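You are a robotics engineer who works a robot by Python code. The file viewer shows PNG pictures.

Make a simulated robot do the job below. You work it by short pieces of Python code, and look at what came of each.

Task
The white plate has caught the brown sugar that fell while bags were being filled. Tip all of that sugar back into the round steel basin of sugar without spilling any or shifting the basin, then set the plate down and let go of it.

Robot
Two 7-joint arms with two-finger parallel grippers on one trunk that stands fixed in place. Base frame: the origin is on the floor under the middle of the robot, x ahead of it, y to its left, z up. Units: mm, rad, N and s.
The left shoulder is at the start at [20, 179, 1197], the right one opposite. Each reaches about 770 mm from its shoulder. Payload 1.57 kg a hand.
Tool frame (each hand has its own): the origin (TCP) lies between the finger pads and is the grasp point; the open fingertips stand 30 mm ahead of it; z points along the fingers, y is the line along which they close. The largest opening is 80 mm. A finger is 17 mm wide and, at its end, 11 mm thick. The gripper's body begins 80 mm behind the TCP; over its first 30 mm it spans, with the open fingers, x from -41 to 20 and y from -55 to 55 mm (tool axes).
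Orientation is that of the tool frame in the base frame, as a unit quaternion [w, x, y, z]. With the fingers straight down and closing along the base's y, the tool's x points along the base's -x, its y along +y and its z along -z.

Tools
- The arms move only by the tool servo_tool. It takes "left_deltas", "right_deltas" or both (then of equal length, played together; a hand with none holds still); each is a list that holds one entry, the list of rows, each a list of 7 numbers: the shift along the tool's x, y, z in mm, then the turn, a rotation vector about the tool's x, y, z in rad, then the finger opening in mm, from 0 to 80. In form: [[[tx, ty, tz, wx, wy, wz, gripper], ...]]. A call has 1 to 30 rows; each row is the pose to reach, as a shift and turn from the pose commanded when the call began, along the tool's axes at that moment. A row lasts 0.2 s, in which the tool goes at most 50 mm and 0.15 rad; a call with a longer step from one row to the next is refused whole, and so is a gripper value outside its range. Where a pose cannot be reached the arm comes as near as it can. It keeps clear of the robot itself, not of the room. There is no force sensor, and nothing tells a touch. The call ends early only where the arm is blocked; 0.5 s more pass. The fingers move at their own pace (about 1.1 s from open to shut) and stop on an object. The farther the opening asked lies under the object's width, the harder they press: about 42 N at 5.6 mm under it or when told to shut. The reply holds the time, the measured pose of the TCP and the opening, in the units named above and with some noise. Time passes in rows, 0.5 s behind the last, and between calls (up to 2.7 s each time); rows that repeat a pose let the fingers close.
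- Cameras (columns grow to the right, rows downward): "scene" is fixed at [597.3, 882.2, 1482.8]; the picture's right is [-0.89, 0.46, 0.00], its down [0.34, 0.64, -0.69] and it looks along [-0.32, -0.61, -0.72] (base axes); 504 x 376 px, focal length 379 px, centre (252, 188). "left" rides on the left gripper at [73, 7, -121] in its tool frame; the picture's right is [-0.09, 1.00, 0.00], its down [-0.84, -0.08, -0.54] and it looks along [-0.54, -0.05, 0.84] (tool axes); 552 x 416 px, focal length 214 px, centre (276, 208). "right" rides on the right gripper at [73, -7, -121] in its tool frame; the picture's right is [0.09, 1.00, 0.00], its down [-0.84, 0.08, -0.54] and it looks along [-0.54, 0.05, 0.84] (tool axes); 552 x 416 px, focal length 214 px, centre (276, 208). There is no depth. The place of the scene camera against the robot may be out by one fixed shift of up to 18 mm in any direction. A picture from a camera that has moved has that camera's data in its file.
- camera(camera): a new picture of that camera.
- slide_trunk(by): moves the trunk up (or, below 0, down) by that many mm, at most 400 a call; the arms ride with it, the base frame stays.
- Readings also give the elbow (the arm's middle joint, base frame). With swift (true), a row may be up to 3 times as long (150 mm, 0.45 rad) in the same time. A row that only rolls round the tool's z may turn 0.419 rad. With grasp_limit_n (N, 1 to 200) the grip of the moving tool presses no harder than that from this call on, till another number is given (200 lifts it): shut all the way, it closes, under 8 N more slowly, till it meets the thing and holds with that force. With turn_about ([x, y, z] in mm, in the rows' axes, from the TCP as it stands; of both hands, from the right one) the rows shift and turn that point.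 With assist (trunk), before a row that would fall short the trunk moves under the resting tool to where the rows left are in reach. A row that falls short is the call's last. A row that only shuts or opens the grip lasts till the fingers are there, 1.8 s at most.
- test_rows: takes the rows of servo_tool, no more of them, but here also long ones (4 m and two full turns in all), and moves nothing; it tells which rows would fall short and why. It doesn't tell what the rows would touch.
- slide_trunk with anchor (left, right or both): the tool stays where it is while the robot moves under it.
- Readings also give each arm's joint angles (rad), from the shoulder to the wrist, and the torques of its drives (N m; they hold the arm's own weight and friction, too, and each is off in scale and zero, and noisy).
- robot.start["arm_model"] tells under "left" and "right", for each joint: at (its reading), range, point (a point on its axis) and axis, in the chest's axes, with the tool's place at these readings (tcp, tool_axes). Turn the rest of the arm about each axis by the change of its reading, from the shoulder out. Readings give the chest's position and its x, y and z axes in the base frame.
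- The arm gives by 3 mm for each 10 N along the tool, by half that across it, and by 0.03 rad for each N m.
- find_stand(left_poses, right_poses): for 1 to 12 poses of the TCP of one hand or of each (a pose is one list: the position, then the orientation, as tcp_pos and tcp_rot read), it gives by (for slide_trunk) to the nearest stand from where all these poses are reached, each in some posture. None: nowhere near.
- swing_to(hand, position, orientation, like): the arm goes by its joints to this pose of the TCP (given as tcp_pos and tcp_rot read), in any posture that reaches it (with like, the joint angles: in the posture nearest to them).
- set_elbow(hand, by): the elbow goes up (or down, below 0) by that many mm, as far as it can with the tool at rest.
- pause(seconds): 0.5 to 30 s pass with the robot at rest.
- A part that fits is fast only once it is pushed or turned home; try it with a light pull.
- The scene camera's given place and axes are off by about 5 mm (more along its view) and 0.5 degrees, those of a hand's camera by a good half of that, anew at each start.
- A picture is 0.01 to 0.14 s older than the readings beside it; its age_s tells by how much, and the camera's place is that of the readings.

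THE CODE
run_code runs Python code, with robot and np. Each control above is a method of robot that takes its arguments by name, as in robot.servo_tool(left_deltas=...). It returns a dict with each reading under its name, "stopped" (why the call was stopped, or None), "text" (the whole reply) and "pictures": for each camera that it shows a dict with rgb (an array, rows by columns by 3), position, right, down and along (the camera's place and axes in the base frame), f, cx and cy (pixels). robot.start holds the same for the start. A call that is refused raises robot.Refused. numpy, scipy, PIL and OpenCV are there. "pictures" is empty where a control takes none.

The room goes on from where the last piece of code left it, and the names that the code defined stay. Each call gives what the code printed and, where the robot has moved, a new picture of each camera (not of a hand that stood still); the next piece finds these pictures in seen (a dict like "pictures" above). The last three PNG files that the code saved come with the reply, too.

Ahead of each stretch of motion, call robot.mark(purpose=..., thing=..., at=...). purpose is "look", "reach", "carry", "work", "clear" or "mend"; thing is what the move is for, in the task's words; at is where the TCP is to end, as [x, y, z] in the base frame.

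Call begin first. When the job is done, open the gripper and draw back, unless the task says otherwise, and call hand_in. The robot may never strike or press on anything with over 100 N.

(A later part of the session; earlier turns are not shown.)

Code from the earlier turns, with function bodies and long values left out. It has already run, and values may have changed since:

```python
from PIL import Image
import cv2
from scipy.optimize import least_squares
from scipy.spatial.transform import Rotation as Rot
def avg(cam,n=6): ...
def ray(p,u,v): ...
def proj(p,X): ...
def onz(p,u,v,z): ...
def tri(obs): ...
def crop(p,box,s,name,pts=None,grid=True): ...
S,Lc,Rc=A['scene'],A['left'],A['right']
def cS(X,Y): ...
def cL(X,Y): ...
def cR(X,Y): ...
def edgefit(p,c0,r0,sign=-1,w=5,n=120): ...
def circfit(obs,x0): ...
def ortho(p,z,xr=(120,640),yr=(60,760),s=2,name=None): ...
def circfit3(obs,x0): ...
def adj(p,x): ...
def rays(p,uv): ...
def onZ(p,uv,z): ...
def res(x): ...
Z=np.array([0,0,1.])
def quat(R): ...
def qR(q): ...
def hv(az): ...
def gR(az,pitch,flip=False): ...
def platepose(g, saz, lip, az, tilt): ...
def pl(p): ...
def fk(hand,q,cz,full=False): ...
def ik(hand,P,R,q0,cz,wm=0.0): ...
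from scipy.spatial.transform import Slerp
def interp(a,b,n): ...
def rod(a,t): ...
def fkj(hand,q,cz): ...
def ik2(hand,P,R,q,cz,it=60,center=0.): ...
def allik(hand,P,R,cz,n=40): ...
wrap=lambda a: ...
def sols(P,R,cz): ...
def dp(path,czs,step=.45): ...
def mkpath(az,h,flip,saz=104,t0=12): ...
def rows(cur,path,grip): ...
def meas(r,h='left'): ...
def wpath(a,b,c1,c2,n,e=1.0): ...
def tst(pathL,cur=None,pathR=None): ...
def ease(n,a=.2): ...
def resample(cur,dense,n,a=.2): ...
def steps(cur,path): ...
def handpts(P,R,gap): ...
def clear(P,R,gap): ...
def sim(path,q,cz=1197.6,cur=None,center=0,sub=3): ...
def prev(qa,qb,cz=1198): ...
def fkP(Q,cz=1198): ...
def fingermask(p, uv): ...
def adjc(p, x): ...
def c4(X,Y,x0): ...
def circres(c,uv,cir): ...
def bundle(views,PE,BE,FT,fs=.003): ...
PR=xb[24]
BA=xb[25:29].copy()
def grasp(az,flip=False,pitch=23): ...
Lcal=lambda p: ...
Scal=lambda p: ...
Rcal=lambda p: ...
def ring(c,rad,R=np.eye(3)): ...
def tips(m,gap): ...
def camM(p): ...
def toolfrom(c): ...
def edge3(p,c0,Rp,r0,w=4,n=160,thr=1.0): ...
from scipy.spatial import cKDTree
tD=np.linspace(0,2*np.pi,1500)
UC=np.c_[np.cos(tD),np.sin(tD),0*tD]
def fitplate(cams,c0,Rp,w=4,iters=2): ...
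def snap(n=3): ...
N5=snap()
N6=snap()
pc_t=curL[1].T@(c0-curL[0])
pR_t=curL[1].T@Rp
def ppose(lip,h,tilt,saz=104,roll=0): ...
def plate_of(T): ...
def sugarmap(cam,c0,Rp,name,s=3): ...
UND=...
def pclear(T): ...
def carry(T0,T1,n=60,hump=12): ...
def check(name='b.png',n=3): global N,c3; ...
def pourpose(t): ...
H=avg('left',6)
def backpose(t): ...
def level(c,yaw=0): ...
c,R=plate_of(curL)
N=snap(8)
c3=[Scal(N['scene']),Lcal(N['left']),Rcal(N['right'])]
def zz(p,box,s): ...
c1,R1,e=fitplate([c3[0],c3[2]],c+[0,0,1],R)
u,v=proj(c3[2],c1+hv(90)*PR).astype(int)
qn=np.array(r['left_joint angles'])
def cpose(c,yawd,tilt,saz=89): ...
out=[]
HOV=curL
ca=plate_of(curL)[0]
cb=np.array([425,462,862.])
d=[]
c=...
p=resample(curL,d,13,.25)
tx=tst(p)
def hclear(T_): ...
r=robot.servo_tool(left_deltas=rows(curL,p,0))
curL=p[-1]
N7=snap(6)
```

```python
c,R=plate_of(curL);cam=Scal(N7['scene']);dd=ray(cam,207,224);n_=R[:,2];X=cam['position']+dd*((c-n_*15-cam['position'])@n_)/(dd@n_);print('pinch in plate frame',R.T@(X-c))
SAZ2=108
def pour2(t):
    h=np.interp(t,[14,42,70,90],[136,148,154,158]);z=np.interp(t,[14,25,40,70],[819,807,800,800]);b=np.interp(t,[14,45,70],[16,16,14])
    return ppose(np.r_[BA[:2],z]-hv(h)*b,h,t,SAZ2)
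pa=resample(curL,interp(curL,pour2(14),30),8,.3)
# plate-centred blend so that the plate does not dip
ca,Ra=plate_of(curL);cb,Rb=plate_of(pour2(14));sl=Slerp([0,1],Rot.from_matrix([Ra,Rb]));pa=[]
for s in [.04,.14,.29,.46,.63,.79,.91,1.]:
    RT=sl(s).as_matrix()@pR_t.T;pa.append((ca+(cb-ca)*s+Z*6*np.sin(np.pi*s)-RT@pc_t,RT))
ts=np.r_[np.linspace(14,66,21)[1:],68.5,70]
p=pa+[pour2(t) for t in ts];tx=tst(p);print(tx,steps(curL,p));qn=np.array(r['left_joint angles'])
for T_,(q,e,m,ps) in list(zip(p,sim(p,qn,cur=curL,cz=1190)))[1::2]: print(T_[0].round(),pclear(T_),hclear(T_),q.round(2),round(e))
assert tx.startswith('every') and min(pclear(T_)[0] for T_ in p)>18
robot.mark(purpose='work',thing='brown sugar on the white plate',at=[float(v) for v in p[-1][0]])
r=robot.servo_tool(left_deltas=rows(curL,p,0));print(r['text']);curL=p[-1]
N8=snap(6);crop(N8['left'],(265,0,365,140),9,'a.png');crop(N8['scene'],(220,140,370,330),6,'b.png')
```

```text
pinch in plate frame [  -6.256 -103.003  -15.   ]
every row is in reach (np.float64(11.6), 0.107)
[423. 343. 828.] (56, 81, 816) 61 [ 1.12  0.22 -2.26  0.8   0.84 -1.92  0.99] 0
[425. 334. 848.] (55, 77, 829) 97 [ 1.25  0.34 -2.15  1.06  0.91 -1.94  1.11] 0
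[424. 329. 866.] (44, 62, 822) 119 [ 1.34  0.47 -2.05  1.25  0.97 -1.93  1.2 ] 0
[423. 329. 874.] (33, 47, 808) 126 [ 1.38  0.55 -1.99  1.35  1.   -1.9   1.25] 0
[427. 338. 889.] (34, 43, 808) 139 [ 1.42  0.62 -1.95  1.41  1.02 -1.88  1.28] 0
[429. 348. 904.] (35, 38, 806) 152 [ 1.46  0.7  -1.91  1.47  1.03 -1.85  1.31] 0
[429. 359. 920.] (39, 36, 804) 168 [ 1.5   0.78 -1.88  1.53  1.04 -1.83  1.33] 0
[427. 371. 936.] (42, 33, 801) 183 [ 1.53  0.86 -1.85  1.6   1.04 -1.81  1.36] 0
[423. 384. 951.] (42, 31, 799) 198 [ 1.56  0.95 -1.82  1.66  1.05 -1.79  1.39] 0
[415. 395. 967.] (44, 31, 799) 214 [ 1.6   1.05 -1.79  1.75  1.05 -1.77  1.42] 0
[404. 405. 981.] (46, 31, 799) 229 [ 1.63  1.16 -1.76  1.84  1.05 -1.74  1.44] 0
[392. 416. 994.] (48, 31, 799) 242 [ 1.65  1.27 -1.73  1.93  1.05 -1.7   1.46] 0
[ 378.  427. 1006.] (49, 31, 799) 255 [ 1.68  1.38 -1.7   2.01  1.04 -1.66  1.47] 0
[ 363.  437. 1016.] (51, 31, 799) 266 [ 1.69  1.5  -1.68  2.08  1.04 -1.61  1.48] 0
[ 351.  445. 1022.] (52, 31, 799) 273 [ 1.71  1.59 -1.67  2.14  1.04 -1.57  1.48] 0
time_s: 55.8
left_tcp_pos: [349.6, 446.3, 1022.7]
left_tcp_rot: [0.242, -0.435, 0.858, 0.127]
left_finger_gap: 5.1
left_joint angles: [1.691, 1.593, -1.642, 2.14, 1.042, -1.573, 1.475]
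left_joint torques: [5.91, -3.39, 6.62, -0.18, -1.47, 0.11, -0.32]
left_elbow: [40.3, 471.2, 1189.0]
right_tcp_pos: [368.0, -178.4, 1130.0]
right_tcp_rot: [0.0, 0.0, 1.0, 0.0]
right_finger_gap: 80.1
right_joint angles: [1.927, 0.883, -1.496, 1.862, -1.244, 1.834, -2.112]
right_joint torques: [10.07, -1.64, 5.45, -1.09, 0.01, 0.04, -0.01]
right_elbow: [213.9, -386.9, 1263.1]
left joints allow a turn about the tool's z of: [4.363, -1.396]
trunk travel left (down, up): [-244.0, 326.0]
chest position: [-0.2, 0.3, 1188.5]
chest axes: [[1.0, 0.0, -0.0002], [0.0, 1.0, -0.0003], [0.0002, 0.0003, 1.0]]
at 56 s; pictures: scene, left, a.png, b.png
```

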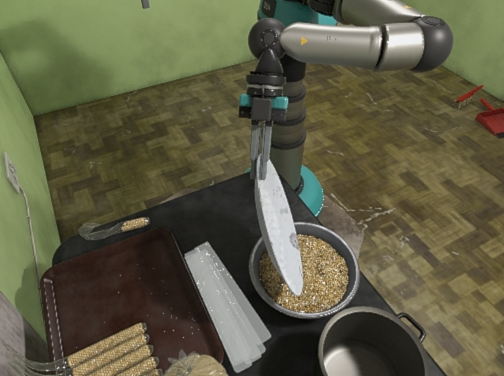

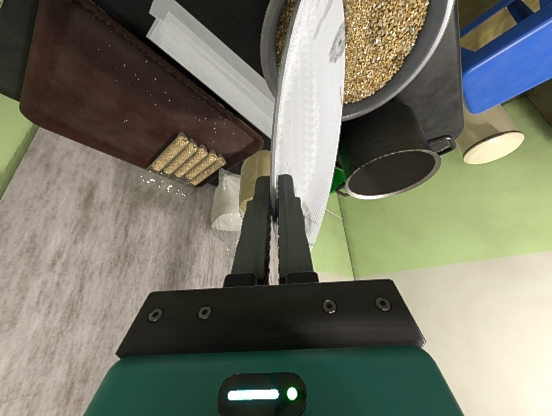

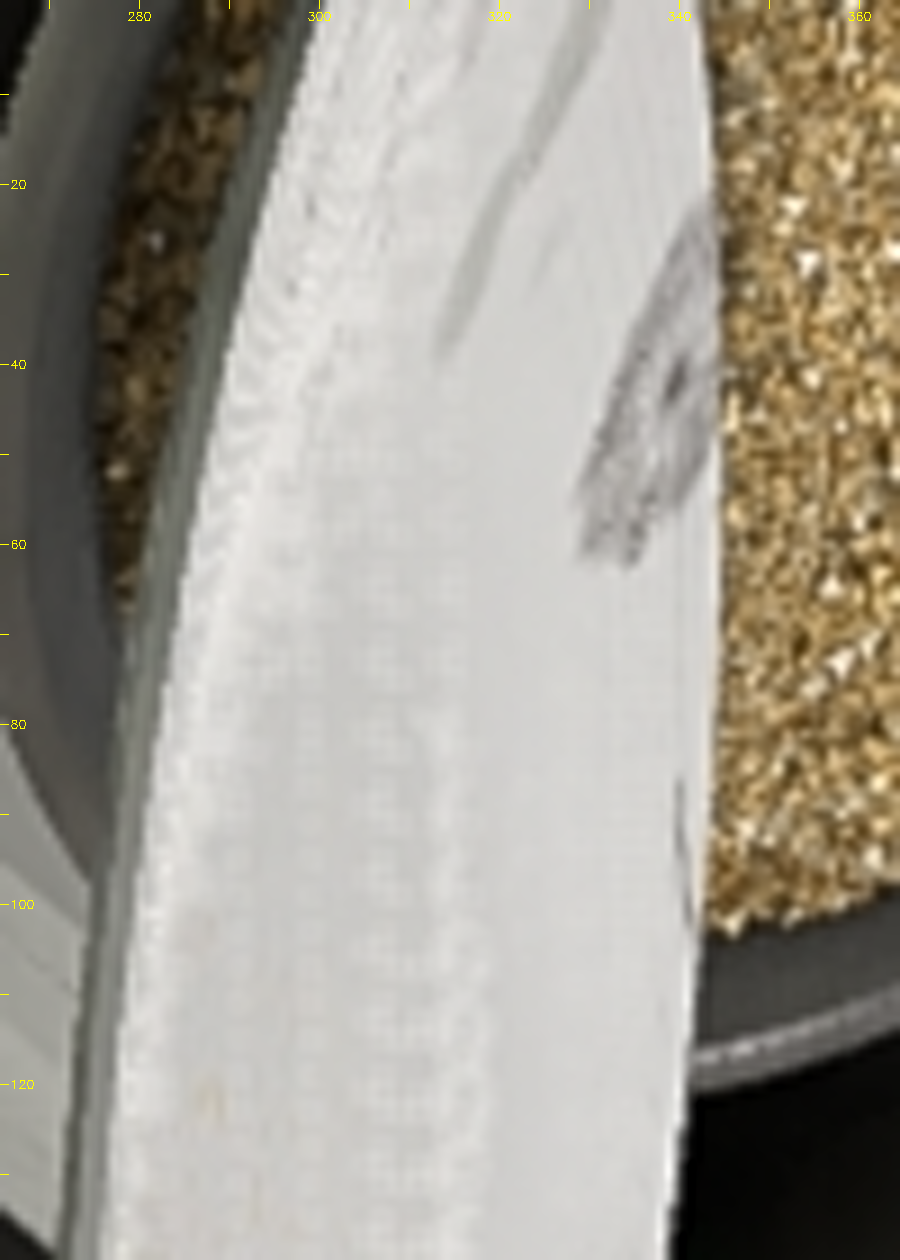

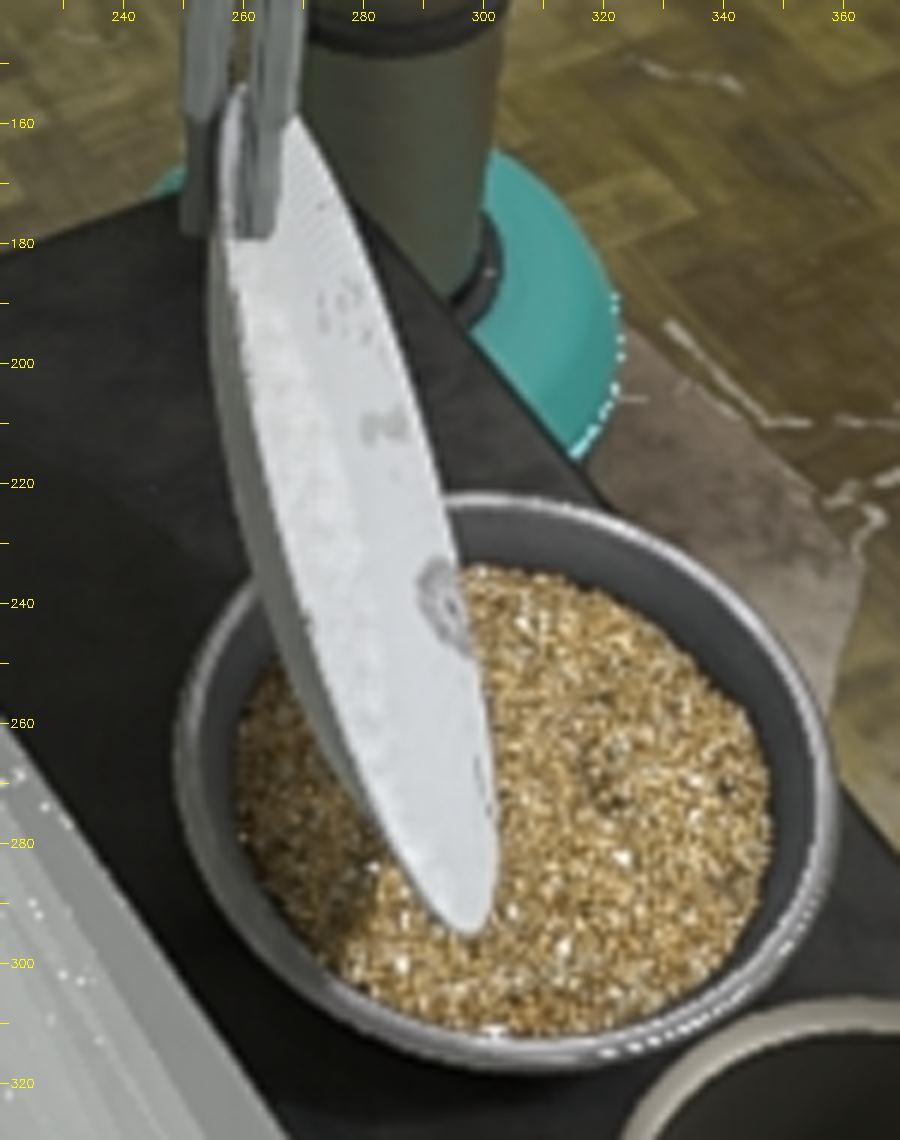

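```python
def back2(t):
    h=np.interp(t,[14,42,70],[138,148,154]);z=np.interp(t,[14,40,60,70],[828,820,811,800]);b=np.interp(t,[14,45,70],[25,20,14])
    return ppose(np.r_[BA[:2],z]-hv(h)*b,h,t,SAZ2)
d1=[back2(t) for t in np.linspace(69,14,56)]
ca,Ra=plate_of(d1[-1]);cb=plate_of(HOV)[0];d2=[]
for s in np.linspace(0,1,61)[1:]:
    tl=14*(1-s)**2;yaw=np.radians(138-SAZ2)*(1-min(1,s/.9));hh=SAZ2+np.degrees(yaw)
    R=Rot.from_rotvec(np.cross(Z,hv(hh))*np.radians(tl)).as_matrix()@Rot.from_rotvec(Z*yaw).as_matrix()
    k1=ca+[0,-70,-30];k2=cb+[0,0,60]
    c=(1-s)**3*ca+3*s*(1-s)**2*k1+3*s*s*(1-s)*k2+s**3*cb;RT=R@pR_t.T;d2.append((c-RT@pc_t,RT))
p=resample(curL,d1+d2,24,.12)+[(HOV[0]-Z*k,HOV[1]) for k in (7,13,18,21.5,23.8,25)]
tx=tst(p);print(tx,steps(curL,p),np.array([pclear(T_) for T_ in p]).T,[hclear(T_) for T_ in p])
assert tx.startswith('every')
robot.mark(purpose='carry',thing='white plate',at=[float(v) for v in p[-1][0]])
r=robot.servo_tool(left_deltas=rows(curL,p,0));print(r['text']);curL=p[-1]
N=snap(6);c3=[Scal(N['scene']),Lcal(N['left']),Rcal(N['right'])]
tl=toolfrom(N['left']);print('tool err',tl[0]-curL[0],Rot.from_matrix(curL[1].T@tl[1]).as_rotvec())
c,R=plate_of(curL)
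for sel in [(0,2),(0,)]:
    c1,R1,e=fitplate([c3[i] for i in sel],c+[0,0,1],R,w=4,iters=3);print(sel,c1,R1[:,2],e)
crop(N['scene'],(130,130,380,330),6,'b.png');crop(N['left'],(230,0,370,260),5,'a.png')
```

```text
every row is in reach (np.float64(26.9), 0.085) [[ 52  54  57  59  59  59  59  59  58  54  50  45  41  35  29  28  29  32  36  41  50  58  62  64  65  66  68  69  70  71]
 [ 33  36  41  44  46  48  50  51  53  54  55  56  57  53  50  51  55  58  99  99  99  99  99  99  99  99  99  99  99  99]
 [801 804 809 812 814 816 818 819 821 822 823 821 818 813 810 806 803 799 794 787 777 764 750 742 735 729 724 720 718 717]] [272, 270, 266, 258, 248, 237, 225, 212, 198, 184, 169, 154, 138, 126, 116, 107, 99, 91, 82, 72, 59, 55, 56, 48, 41, 35, 30, 27, 25, 23]
time_s: 62.5
left_tcp_pos: [364.3, 132.1, 739.7]
left_tcp_rot: [0.089, 0.099, 0.822, 0.554]
left_finger_gap: 5.1
left_joint angles: [0.976, -0.138, -2.276, 0.918, 0.881, -1.885, 1.262]
left_joint torques: [11.17, -4.46, 1.31, -0.31, -0.86, -2.2, -0.23]
left_elbow: [246.2, 119.5, 1012.7]
right_tcp_pos: [368.0, -178.6, 1130.0]
right_tcp_rot: [0.0, 0.0, 1.0, 0.0]
right_finger_gap: 80.1
right_joint angles: [1.923, 0.885, -1.497, 1.864, -1.248, 1.831, -2.11]
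right_joint torques: [10.18, -1.34, 5.3, -1.09, 0.0, 0.03, 0.02]
right_elbow: [213.3, -388.8, 1261.2]
left joints allow a turn about the tool's z of: [4.363, -1.92]
trunk travel left (down, up): [-244.0, 326.0]
chest position: [-0.2, -0.4, 1189.7]
chest axes: [[1.0, 0.0, -0.0002], [0.0, 1.0, -0.0002], [0.0002, 0.0002, 1.0]]
tool err [-0.231  0.697  0.983] [-0.003 -0.002 -0.001]
(0, 2) [398.129 248.755 743.939] [ 0.002 -0.008  1.   ] 0.10069380320968065
(0,) [398.397 249.458 744.783] [ 0.001 -0.009  1.   ] 0.101480873228298
at 63 s; pictures: scene, left, b.png, a.png
```

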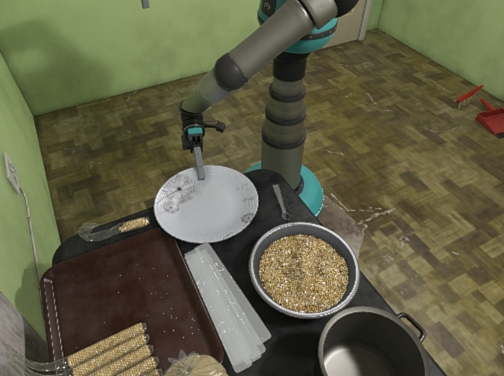

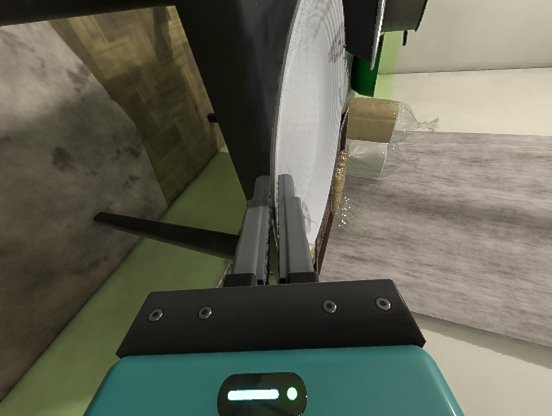

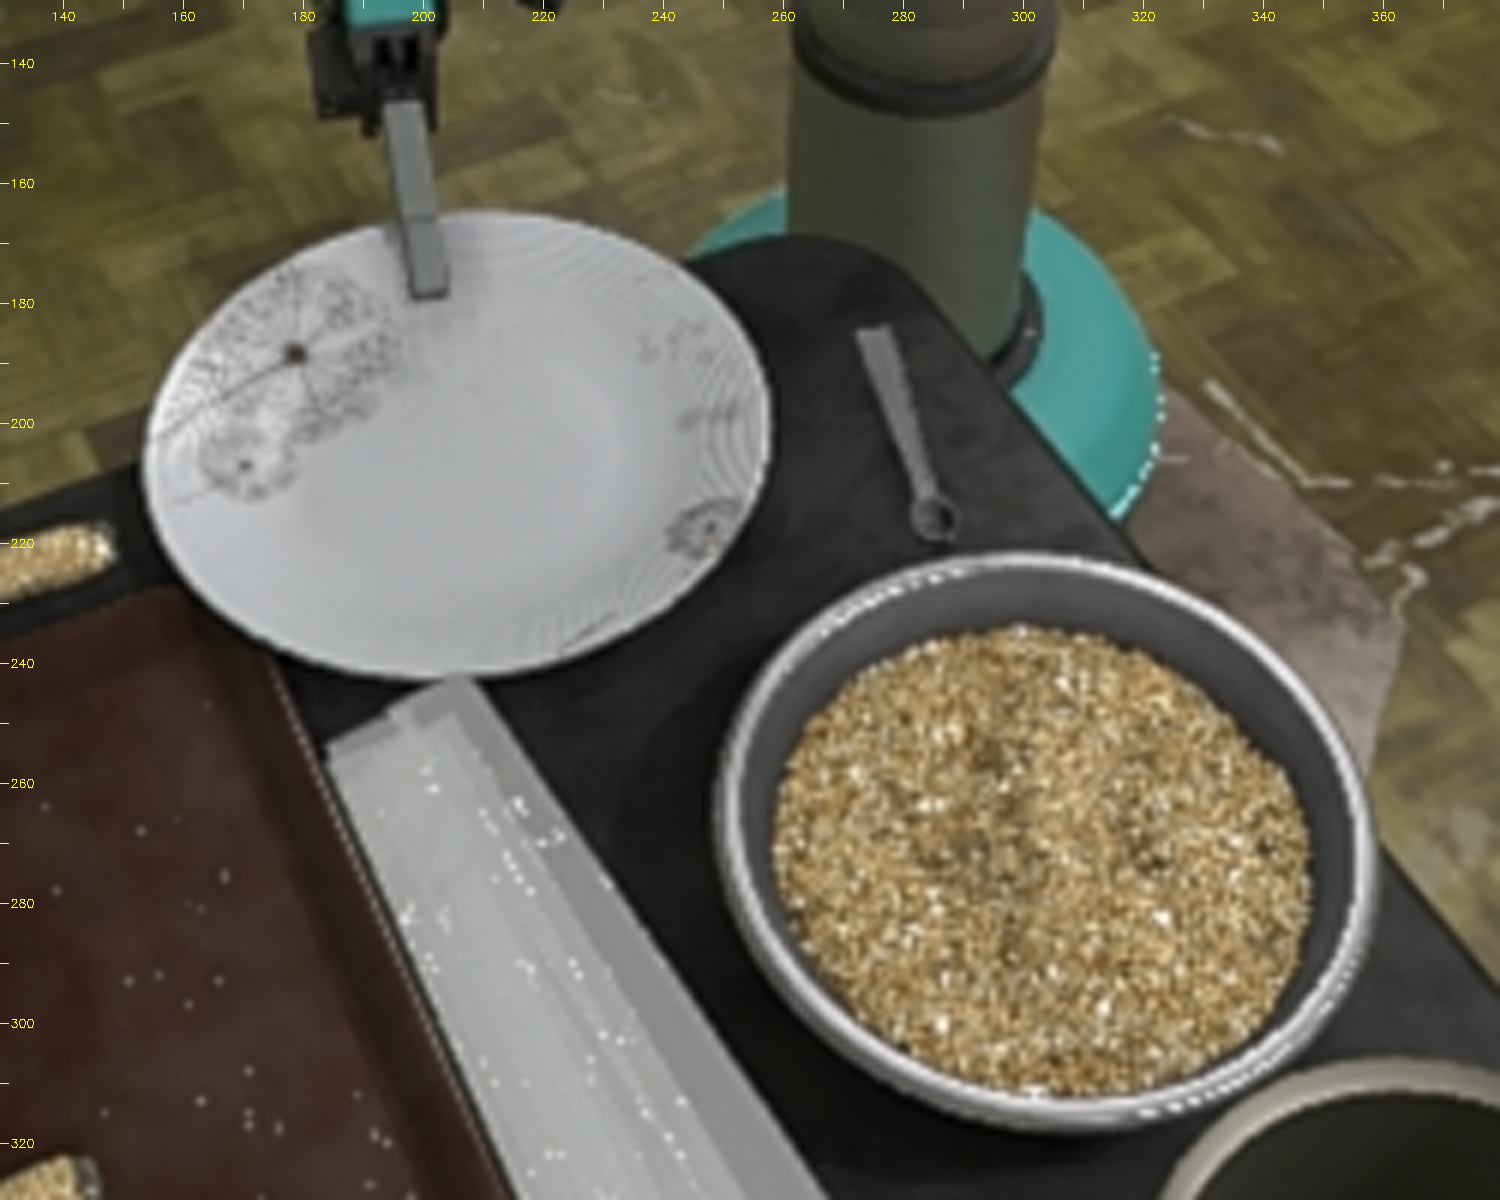

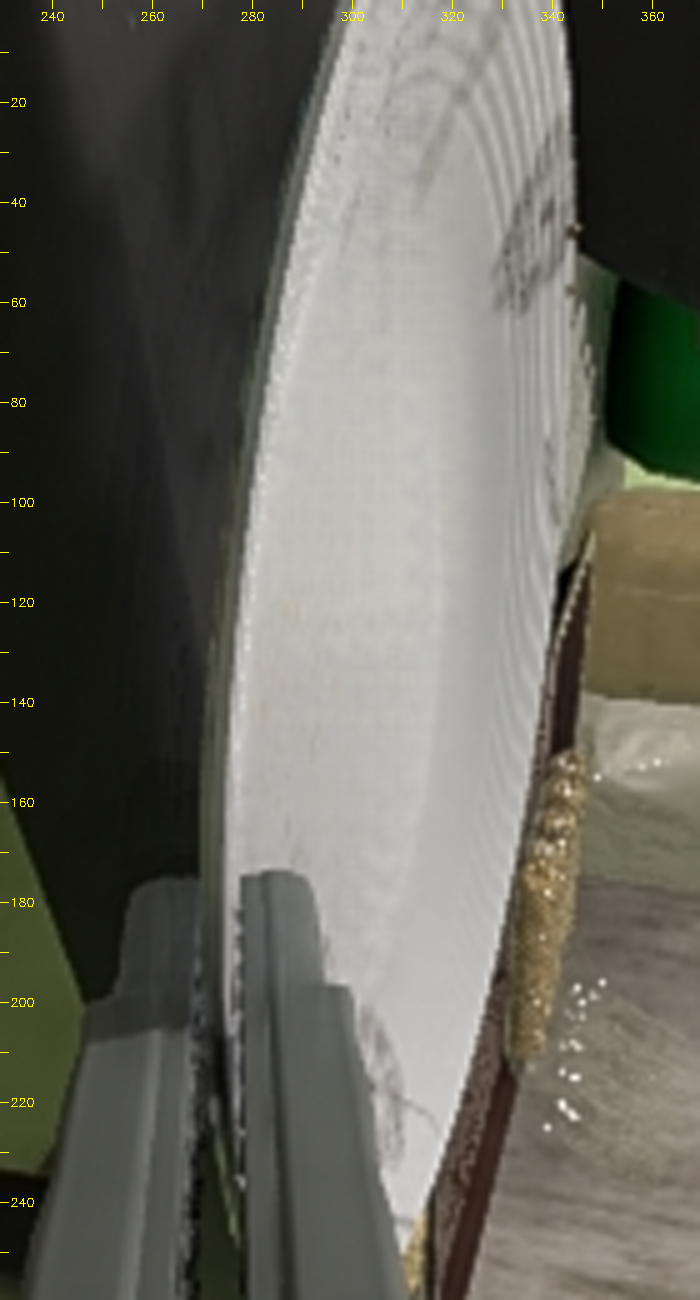

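```python
N=snap(10);c3=[Scal(N['scene']),Lcal(N['left']),Rcal(N['right'])]
c1,R1,e=fitplate([c3[0],c3[2]],c+[0,0,1],R)
X=c1+PR*UC@R1.T;uv=proj(c3[1],X);i=np.linalg.norm(uv-[344,48],axis=1).argmin();print(X[i],np.degrees(tD[i]))
u,v=proj(c3[0],X[i]).astype(int);print(u,v)
def gam(im,g=.6): return (255*(im/255.)**g).astype(np.uint8)
Image.fromarray(np.hstack([zz(N['scene'],(u-22,v-18,u+22,v+22),16),gam(zz(N['scene'],(u-22,v-18,u+22,v+22),16),.5)])).save('a.png')
Image.fromarray(np.hstack([zz(N['left'],(320,15,365,85),14),zz(N8['left'],(320,15,365,85),14)])).save('b.png')
u,v=proj(c3[2],X[i]).astype(int);print(u,v)
Image.fromarray(gam(zz(N['right'],(u-40,v-30,min(552,u+20),v+30),14),.8)).save('c.png')
```

```text
[336.256 370.272 745.138] 116.95797198132088
248 223
525 118
at 63 s; pictures: a.png, b.png, c.png
```

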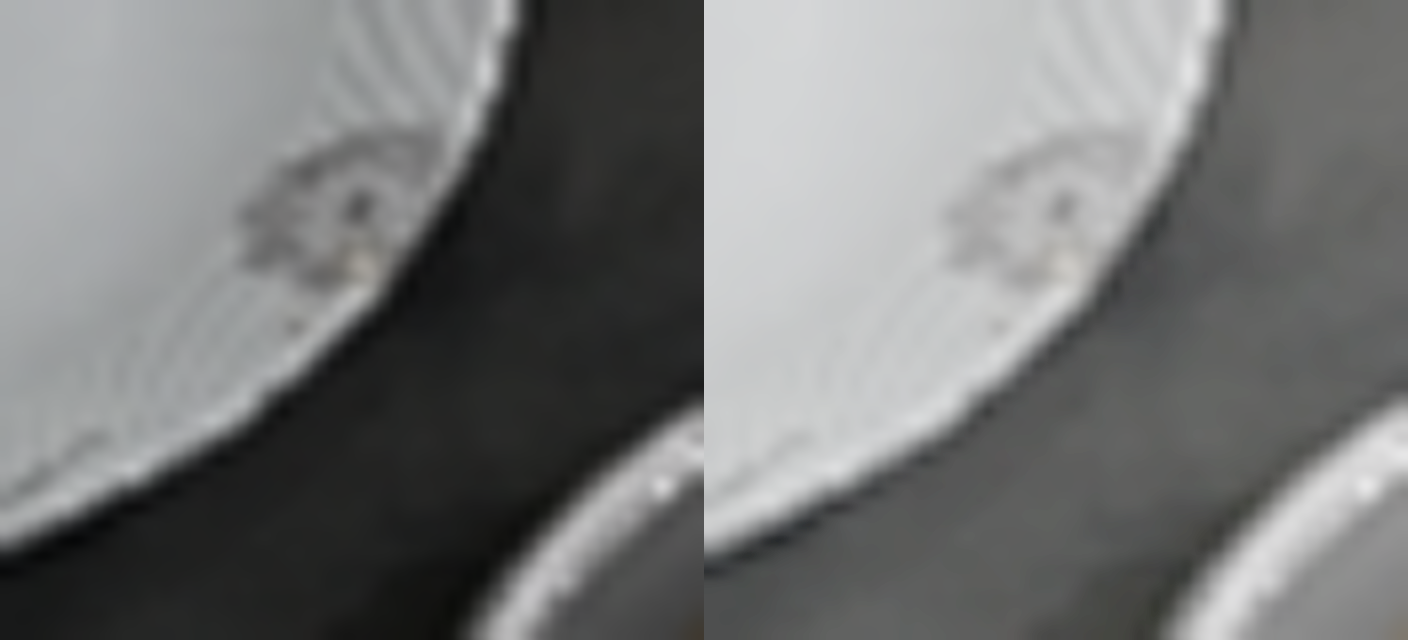

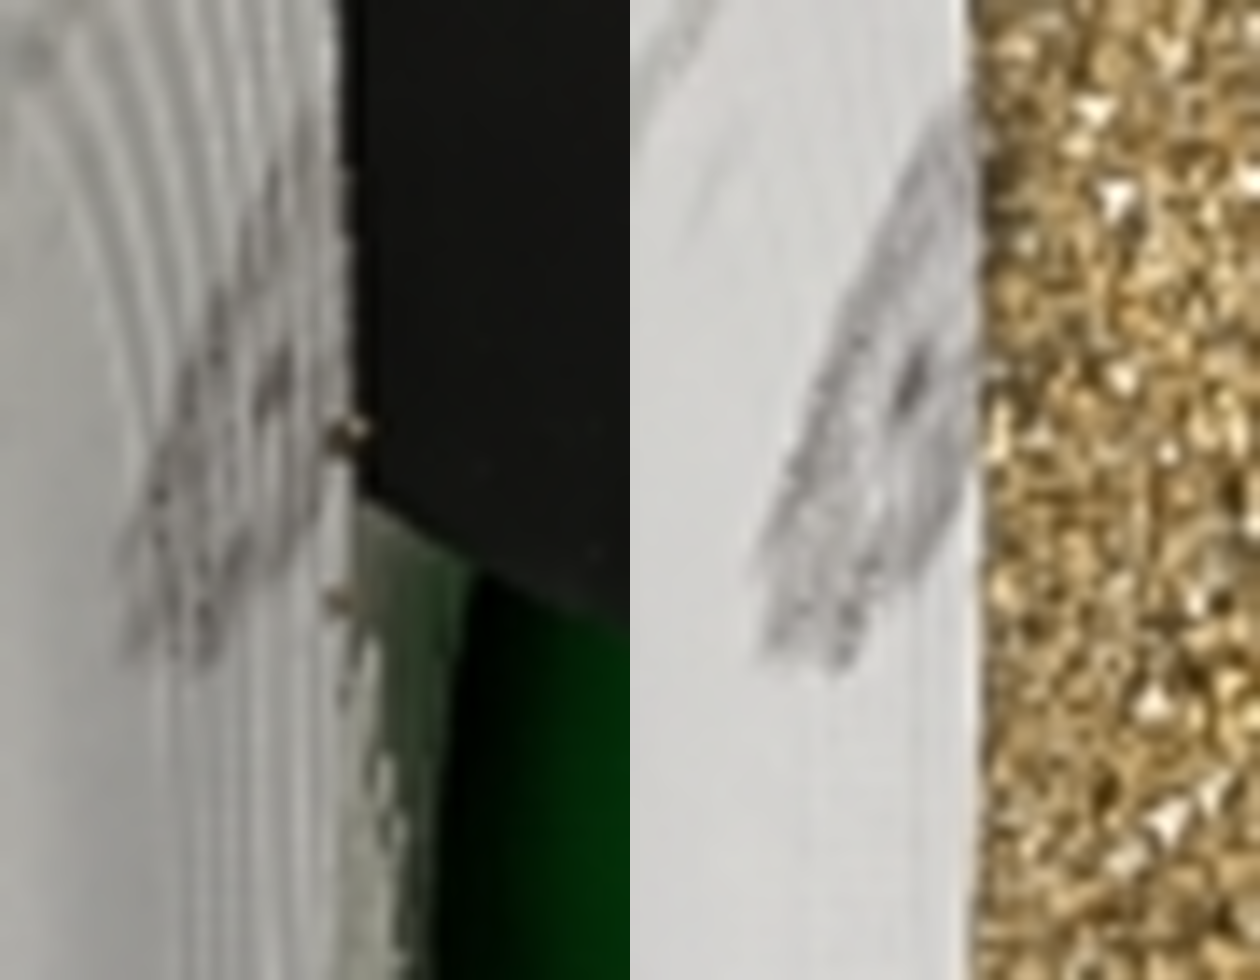

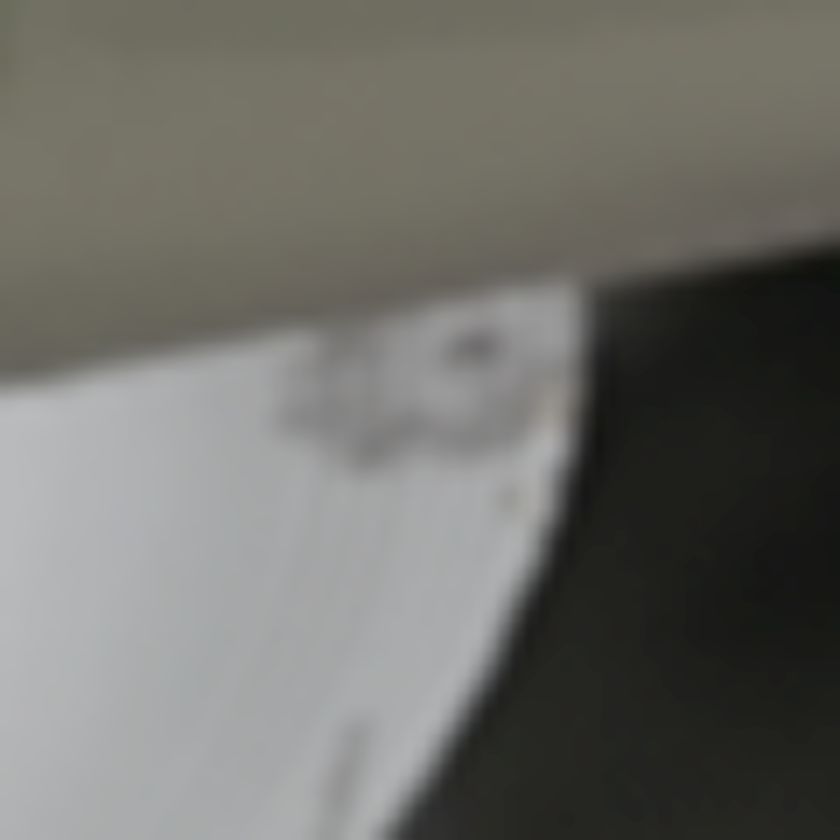

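```python
dn=(curL[0]-Z*1.3,curL[1]);zt=dn[1][:,2]
out1=(dn[0]-zt*54,dn[1]);end=(np.array([348,100,890.]),gR(72,38))
d=interp(dn,out1,20);sl=Slerp([0,1],Rot.from_matrix([out1[1],end[1]]))
for s in np.linspace(0,1,31)[1:]:
    d.append(((1-s)**2*out1[0]+2*s*(1-s)*(out1[0]-zt*8+Z*35)+s*s*end[0],sl(s**1.5).as_matrix()))
p=[dn]*5+resample(dn,d,11,.3);gr=[0,4,9,18,30]+[36]*3+[40]*8
PCn=c1.copy()
def rimgap(T_,gap):
    pts=np.array([[x,s*y,z] for x in (-8.5,0,8.5) for s in (-1,1) for y in np.linspace(gap/2,gap/2+12,4) for z in np.arange(30,-40,-4)])
    return round(cKDTree(PCn+UND+[0,0,2]).query(T_[0]+pts@T_[1].T)[0].min())
tx=tst(p);print(tx,steps(curL,p),[rimgap(T_,g_) for T_,g_ in zip(p,gr)])
assert tx.startswith('every')
robot.mark(purpose='clear',thing='white plate',at=[float(v) for v in p[-1][0]])
r=robot.servo_tool(left_deltas=rows(curL,p,gr));print(r['text']);curL=p[-1]
N=snap(6);c3=[Scal(N['scene']),Lcal(N['left']),Rcal(N['right'])]
print('plate',fitplate([c3[0],c3[2]],PCn,np.eye(3)))
for nm,im in [('before',Scal(S)),('now',c3[0])]:
    e=edgefit(im,BA[:3],BA[3],w=3.5);print(nm,least_squares(lambda x:circres(im,e,np.r_[x[:2],BA[2],x[2]]),BA[[0,1,3]],loss='cauchy',f_scale=.5).x)
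Image.fromarray(np.vstack([gam(zz(S,(0,150,504,376),3),.8),gam(zz(N['scene'],(0,150,504,376),3),.8)])).save('a.png')
crop(N['left'],(120,0,460,260),4,'b.png')
```

```text
every row is in reach (np.float64(23.3), 0.049) [1, 1, 3, 7, 13, 16, 16, 17, 17, 25, 37, 54, 72, 89, 99, 103]
time_s: 67.4
left_tcp_pos: [345.9, 97.9, 889.9]
left_tcp_rot: [0.071, 0.14, 0.888, 0.432]
left_finger_gap: 39.6
left_joint angles: [1.585, 0.023, -2.185, 1.765, 1.356, -1.868, 1.477]
left_joint torques: [10.21, -2.02, 3.3, 0.0, -0.26, -0.46, -0.28]
left_elbow: [313.6, 163.5, 1174.5]
right_tcp_pos: [367.8, -178.8, 1130.0]
right_tcp_rot: [0.0, 0.0, 1.0, 0.0]
right_finger_gap: 80.1
right_joint angles: [1.927, 0.883, -1.496, 1.861, -1.244, 1.836, -2.112]
right_joint torques: [10.21, -1.47, 5.7, -1.34, 0.02, 0.04, 0.03]
right_elbow: [214.4, -386.7, 1261.1]
left joints allow a turn about the tool's z of: [4.363, -1.571]
trunk travel left (down, up): [-244.0, 326.0]
chest position: [0.7, 0.4, 1187.0]
chest axes: [[1.0, 0.0, 0.0], [0.0, 1.0, 0.0], [0.0, 0.0, 1.0]]
plate (array([398.265, 248.688, 743.221]), array([[ 1.   , -0.   ,  0.002],
       [-0.   ,  1.   ,  0.002],
       [-0.002, -0.002,  1.   ]]), np.float64(0.10145612530585209))
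before [292.993 549.021 118.274]
now [292.935 547.39  117.356]
at 67 s; pictures: scene, left, a.png, b.png
```

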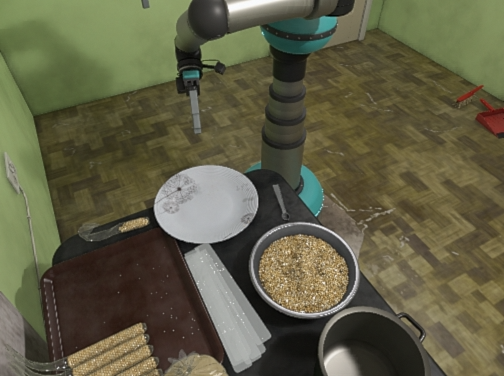

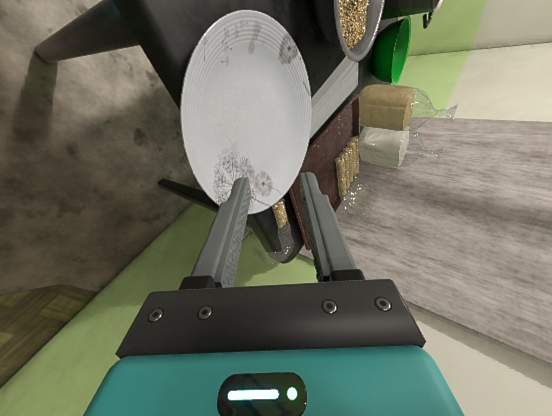

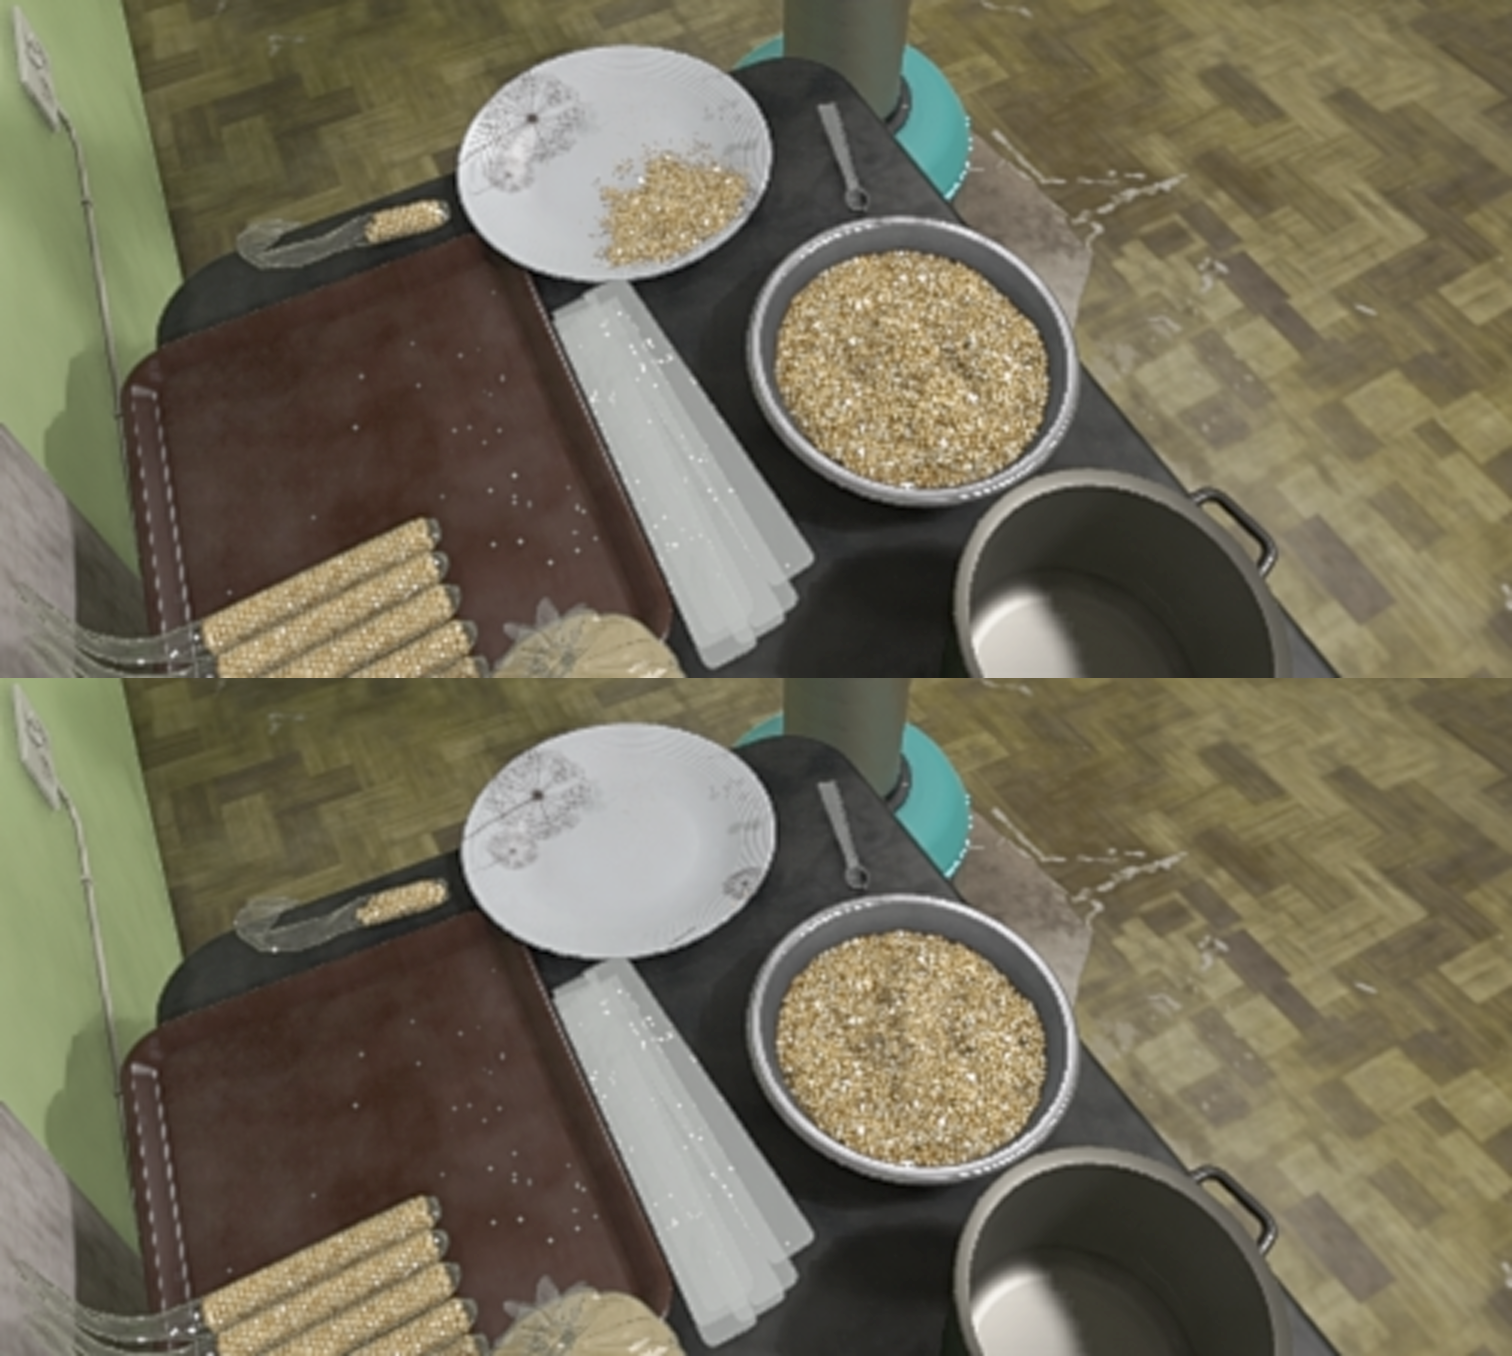

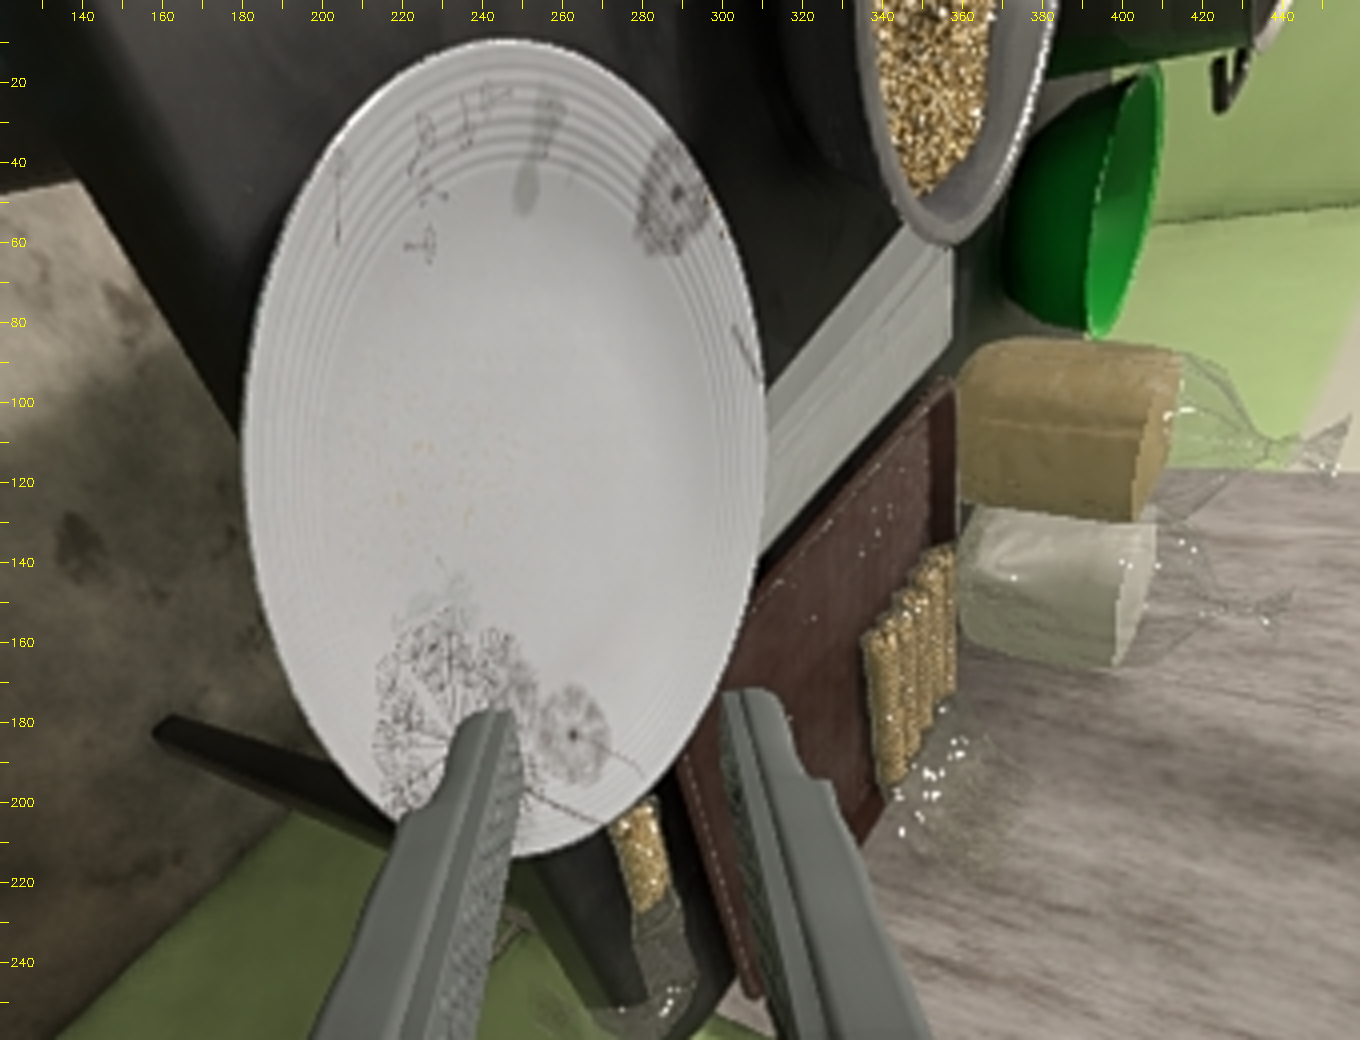

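```python
rowsI=[gam(zz(x,(70,205,165,250),8),.7) for x in (S,N5['scene'],N6['scene'],N7['scene'],N['scene'])]
Image.fromarray(np.vstack(rowsI)).save('a.png')
Image.fromarray(np.hstack([gam(zz(x,(240,215,368,325),6),.7) for x in (S,N['scene'])])).save('b.png')
```

```text
at 67 s; pictures: a.png, b.png
```

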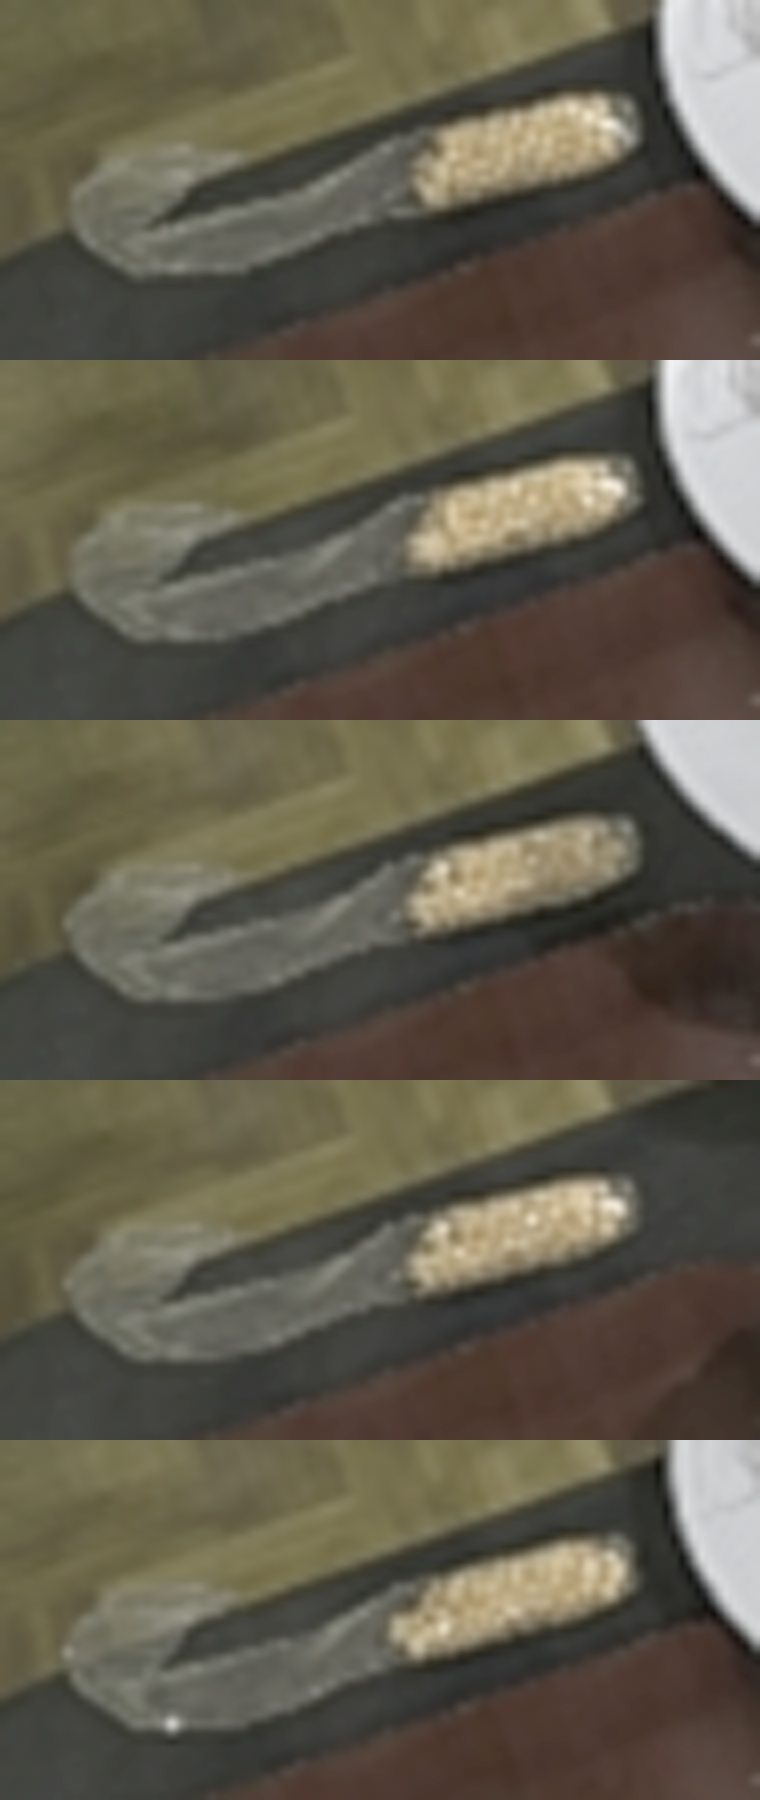

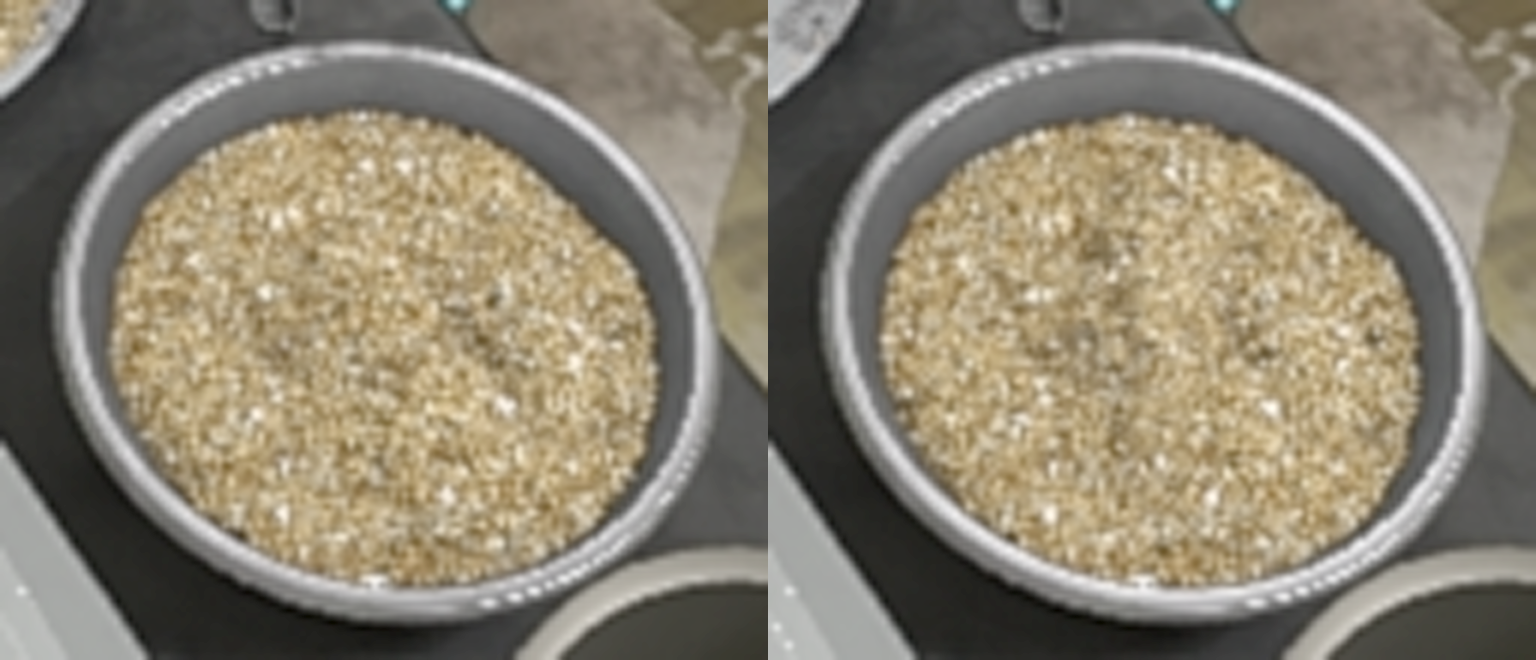

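Request:
hand_in()

```text
Handed in.
```

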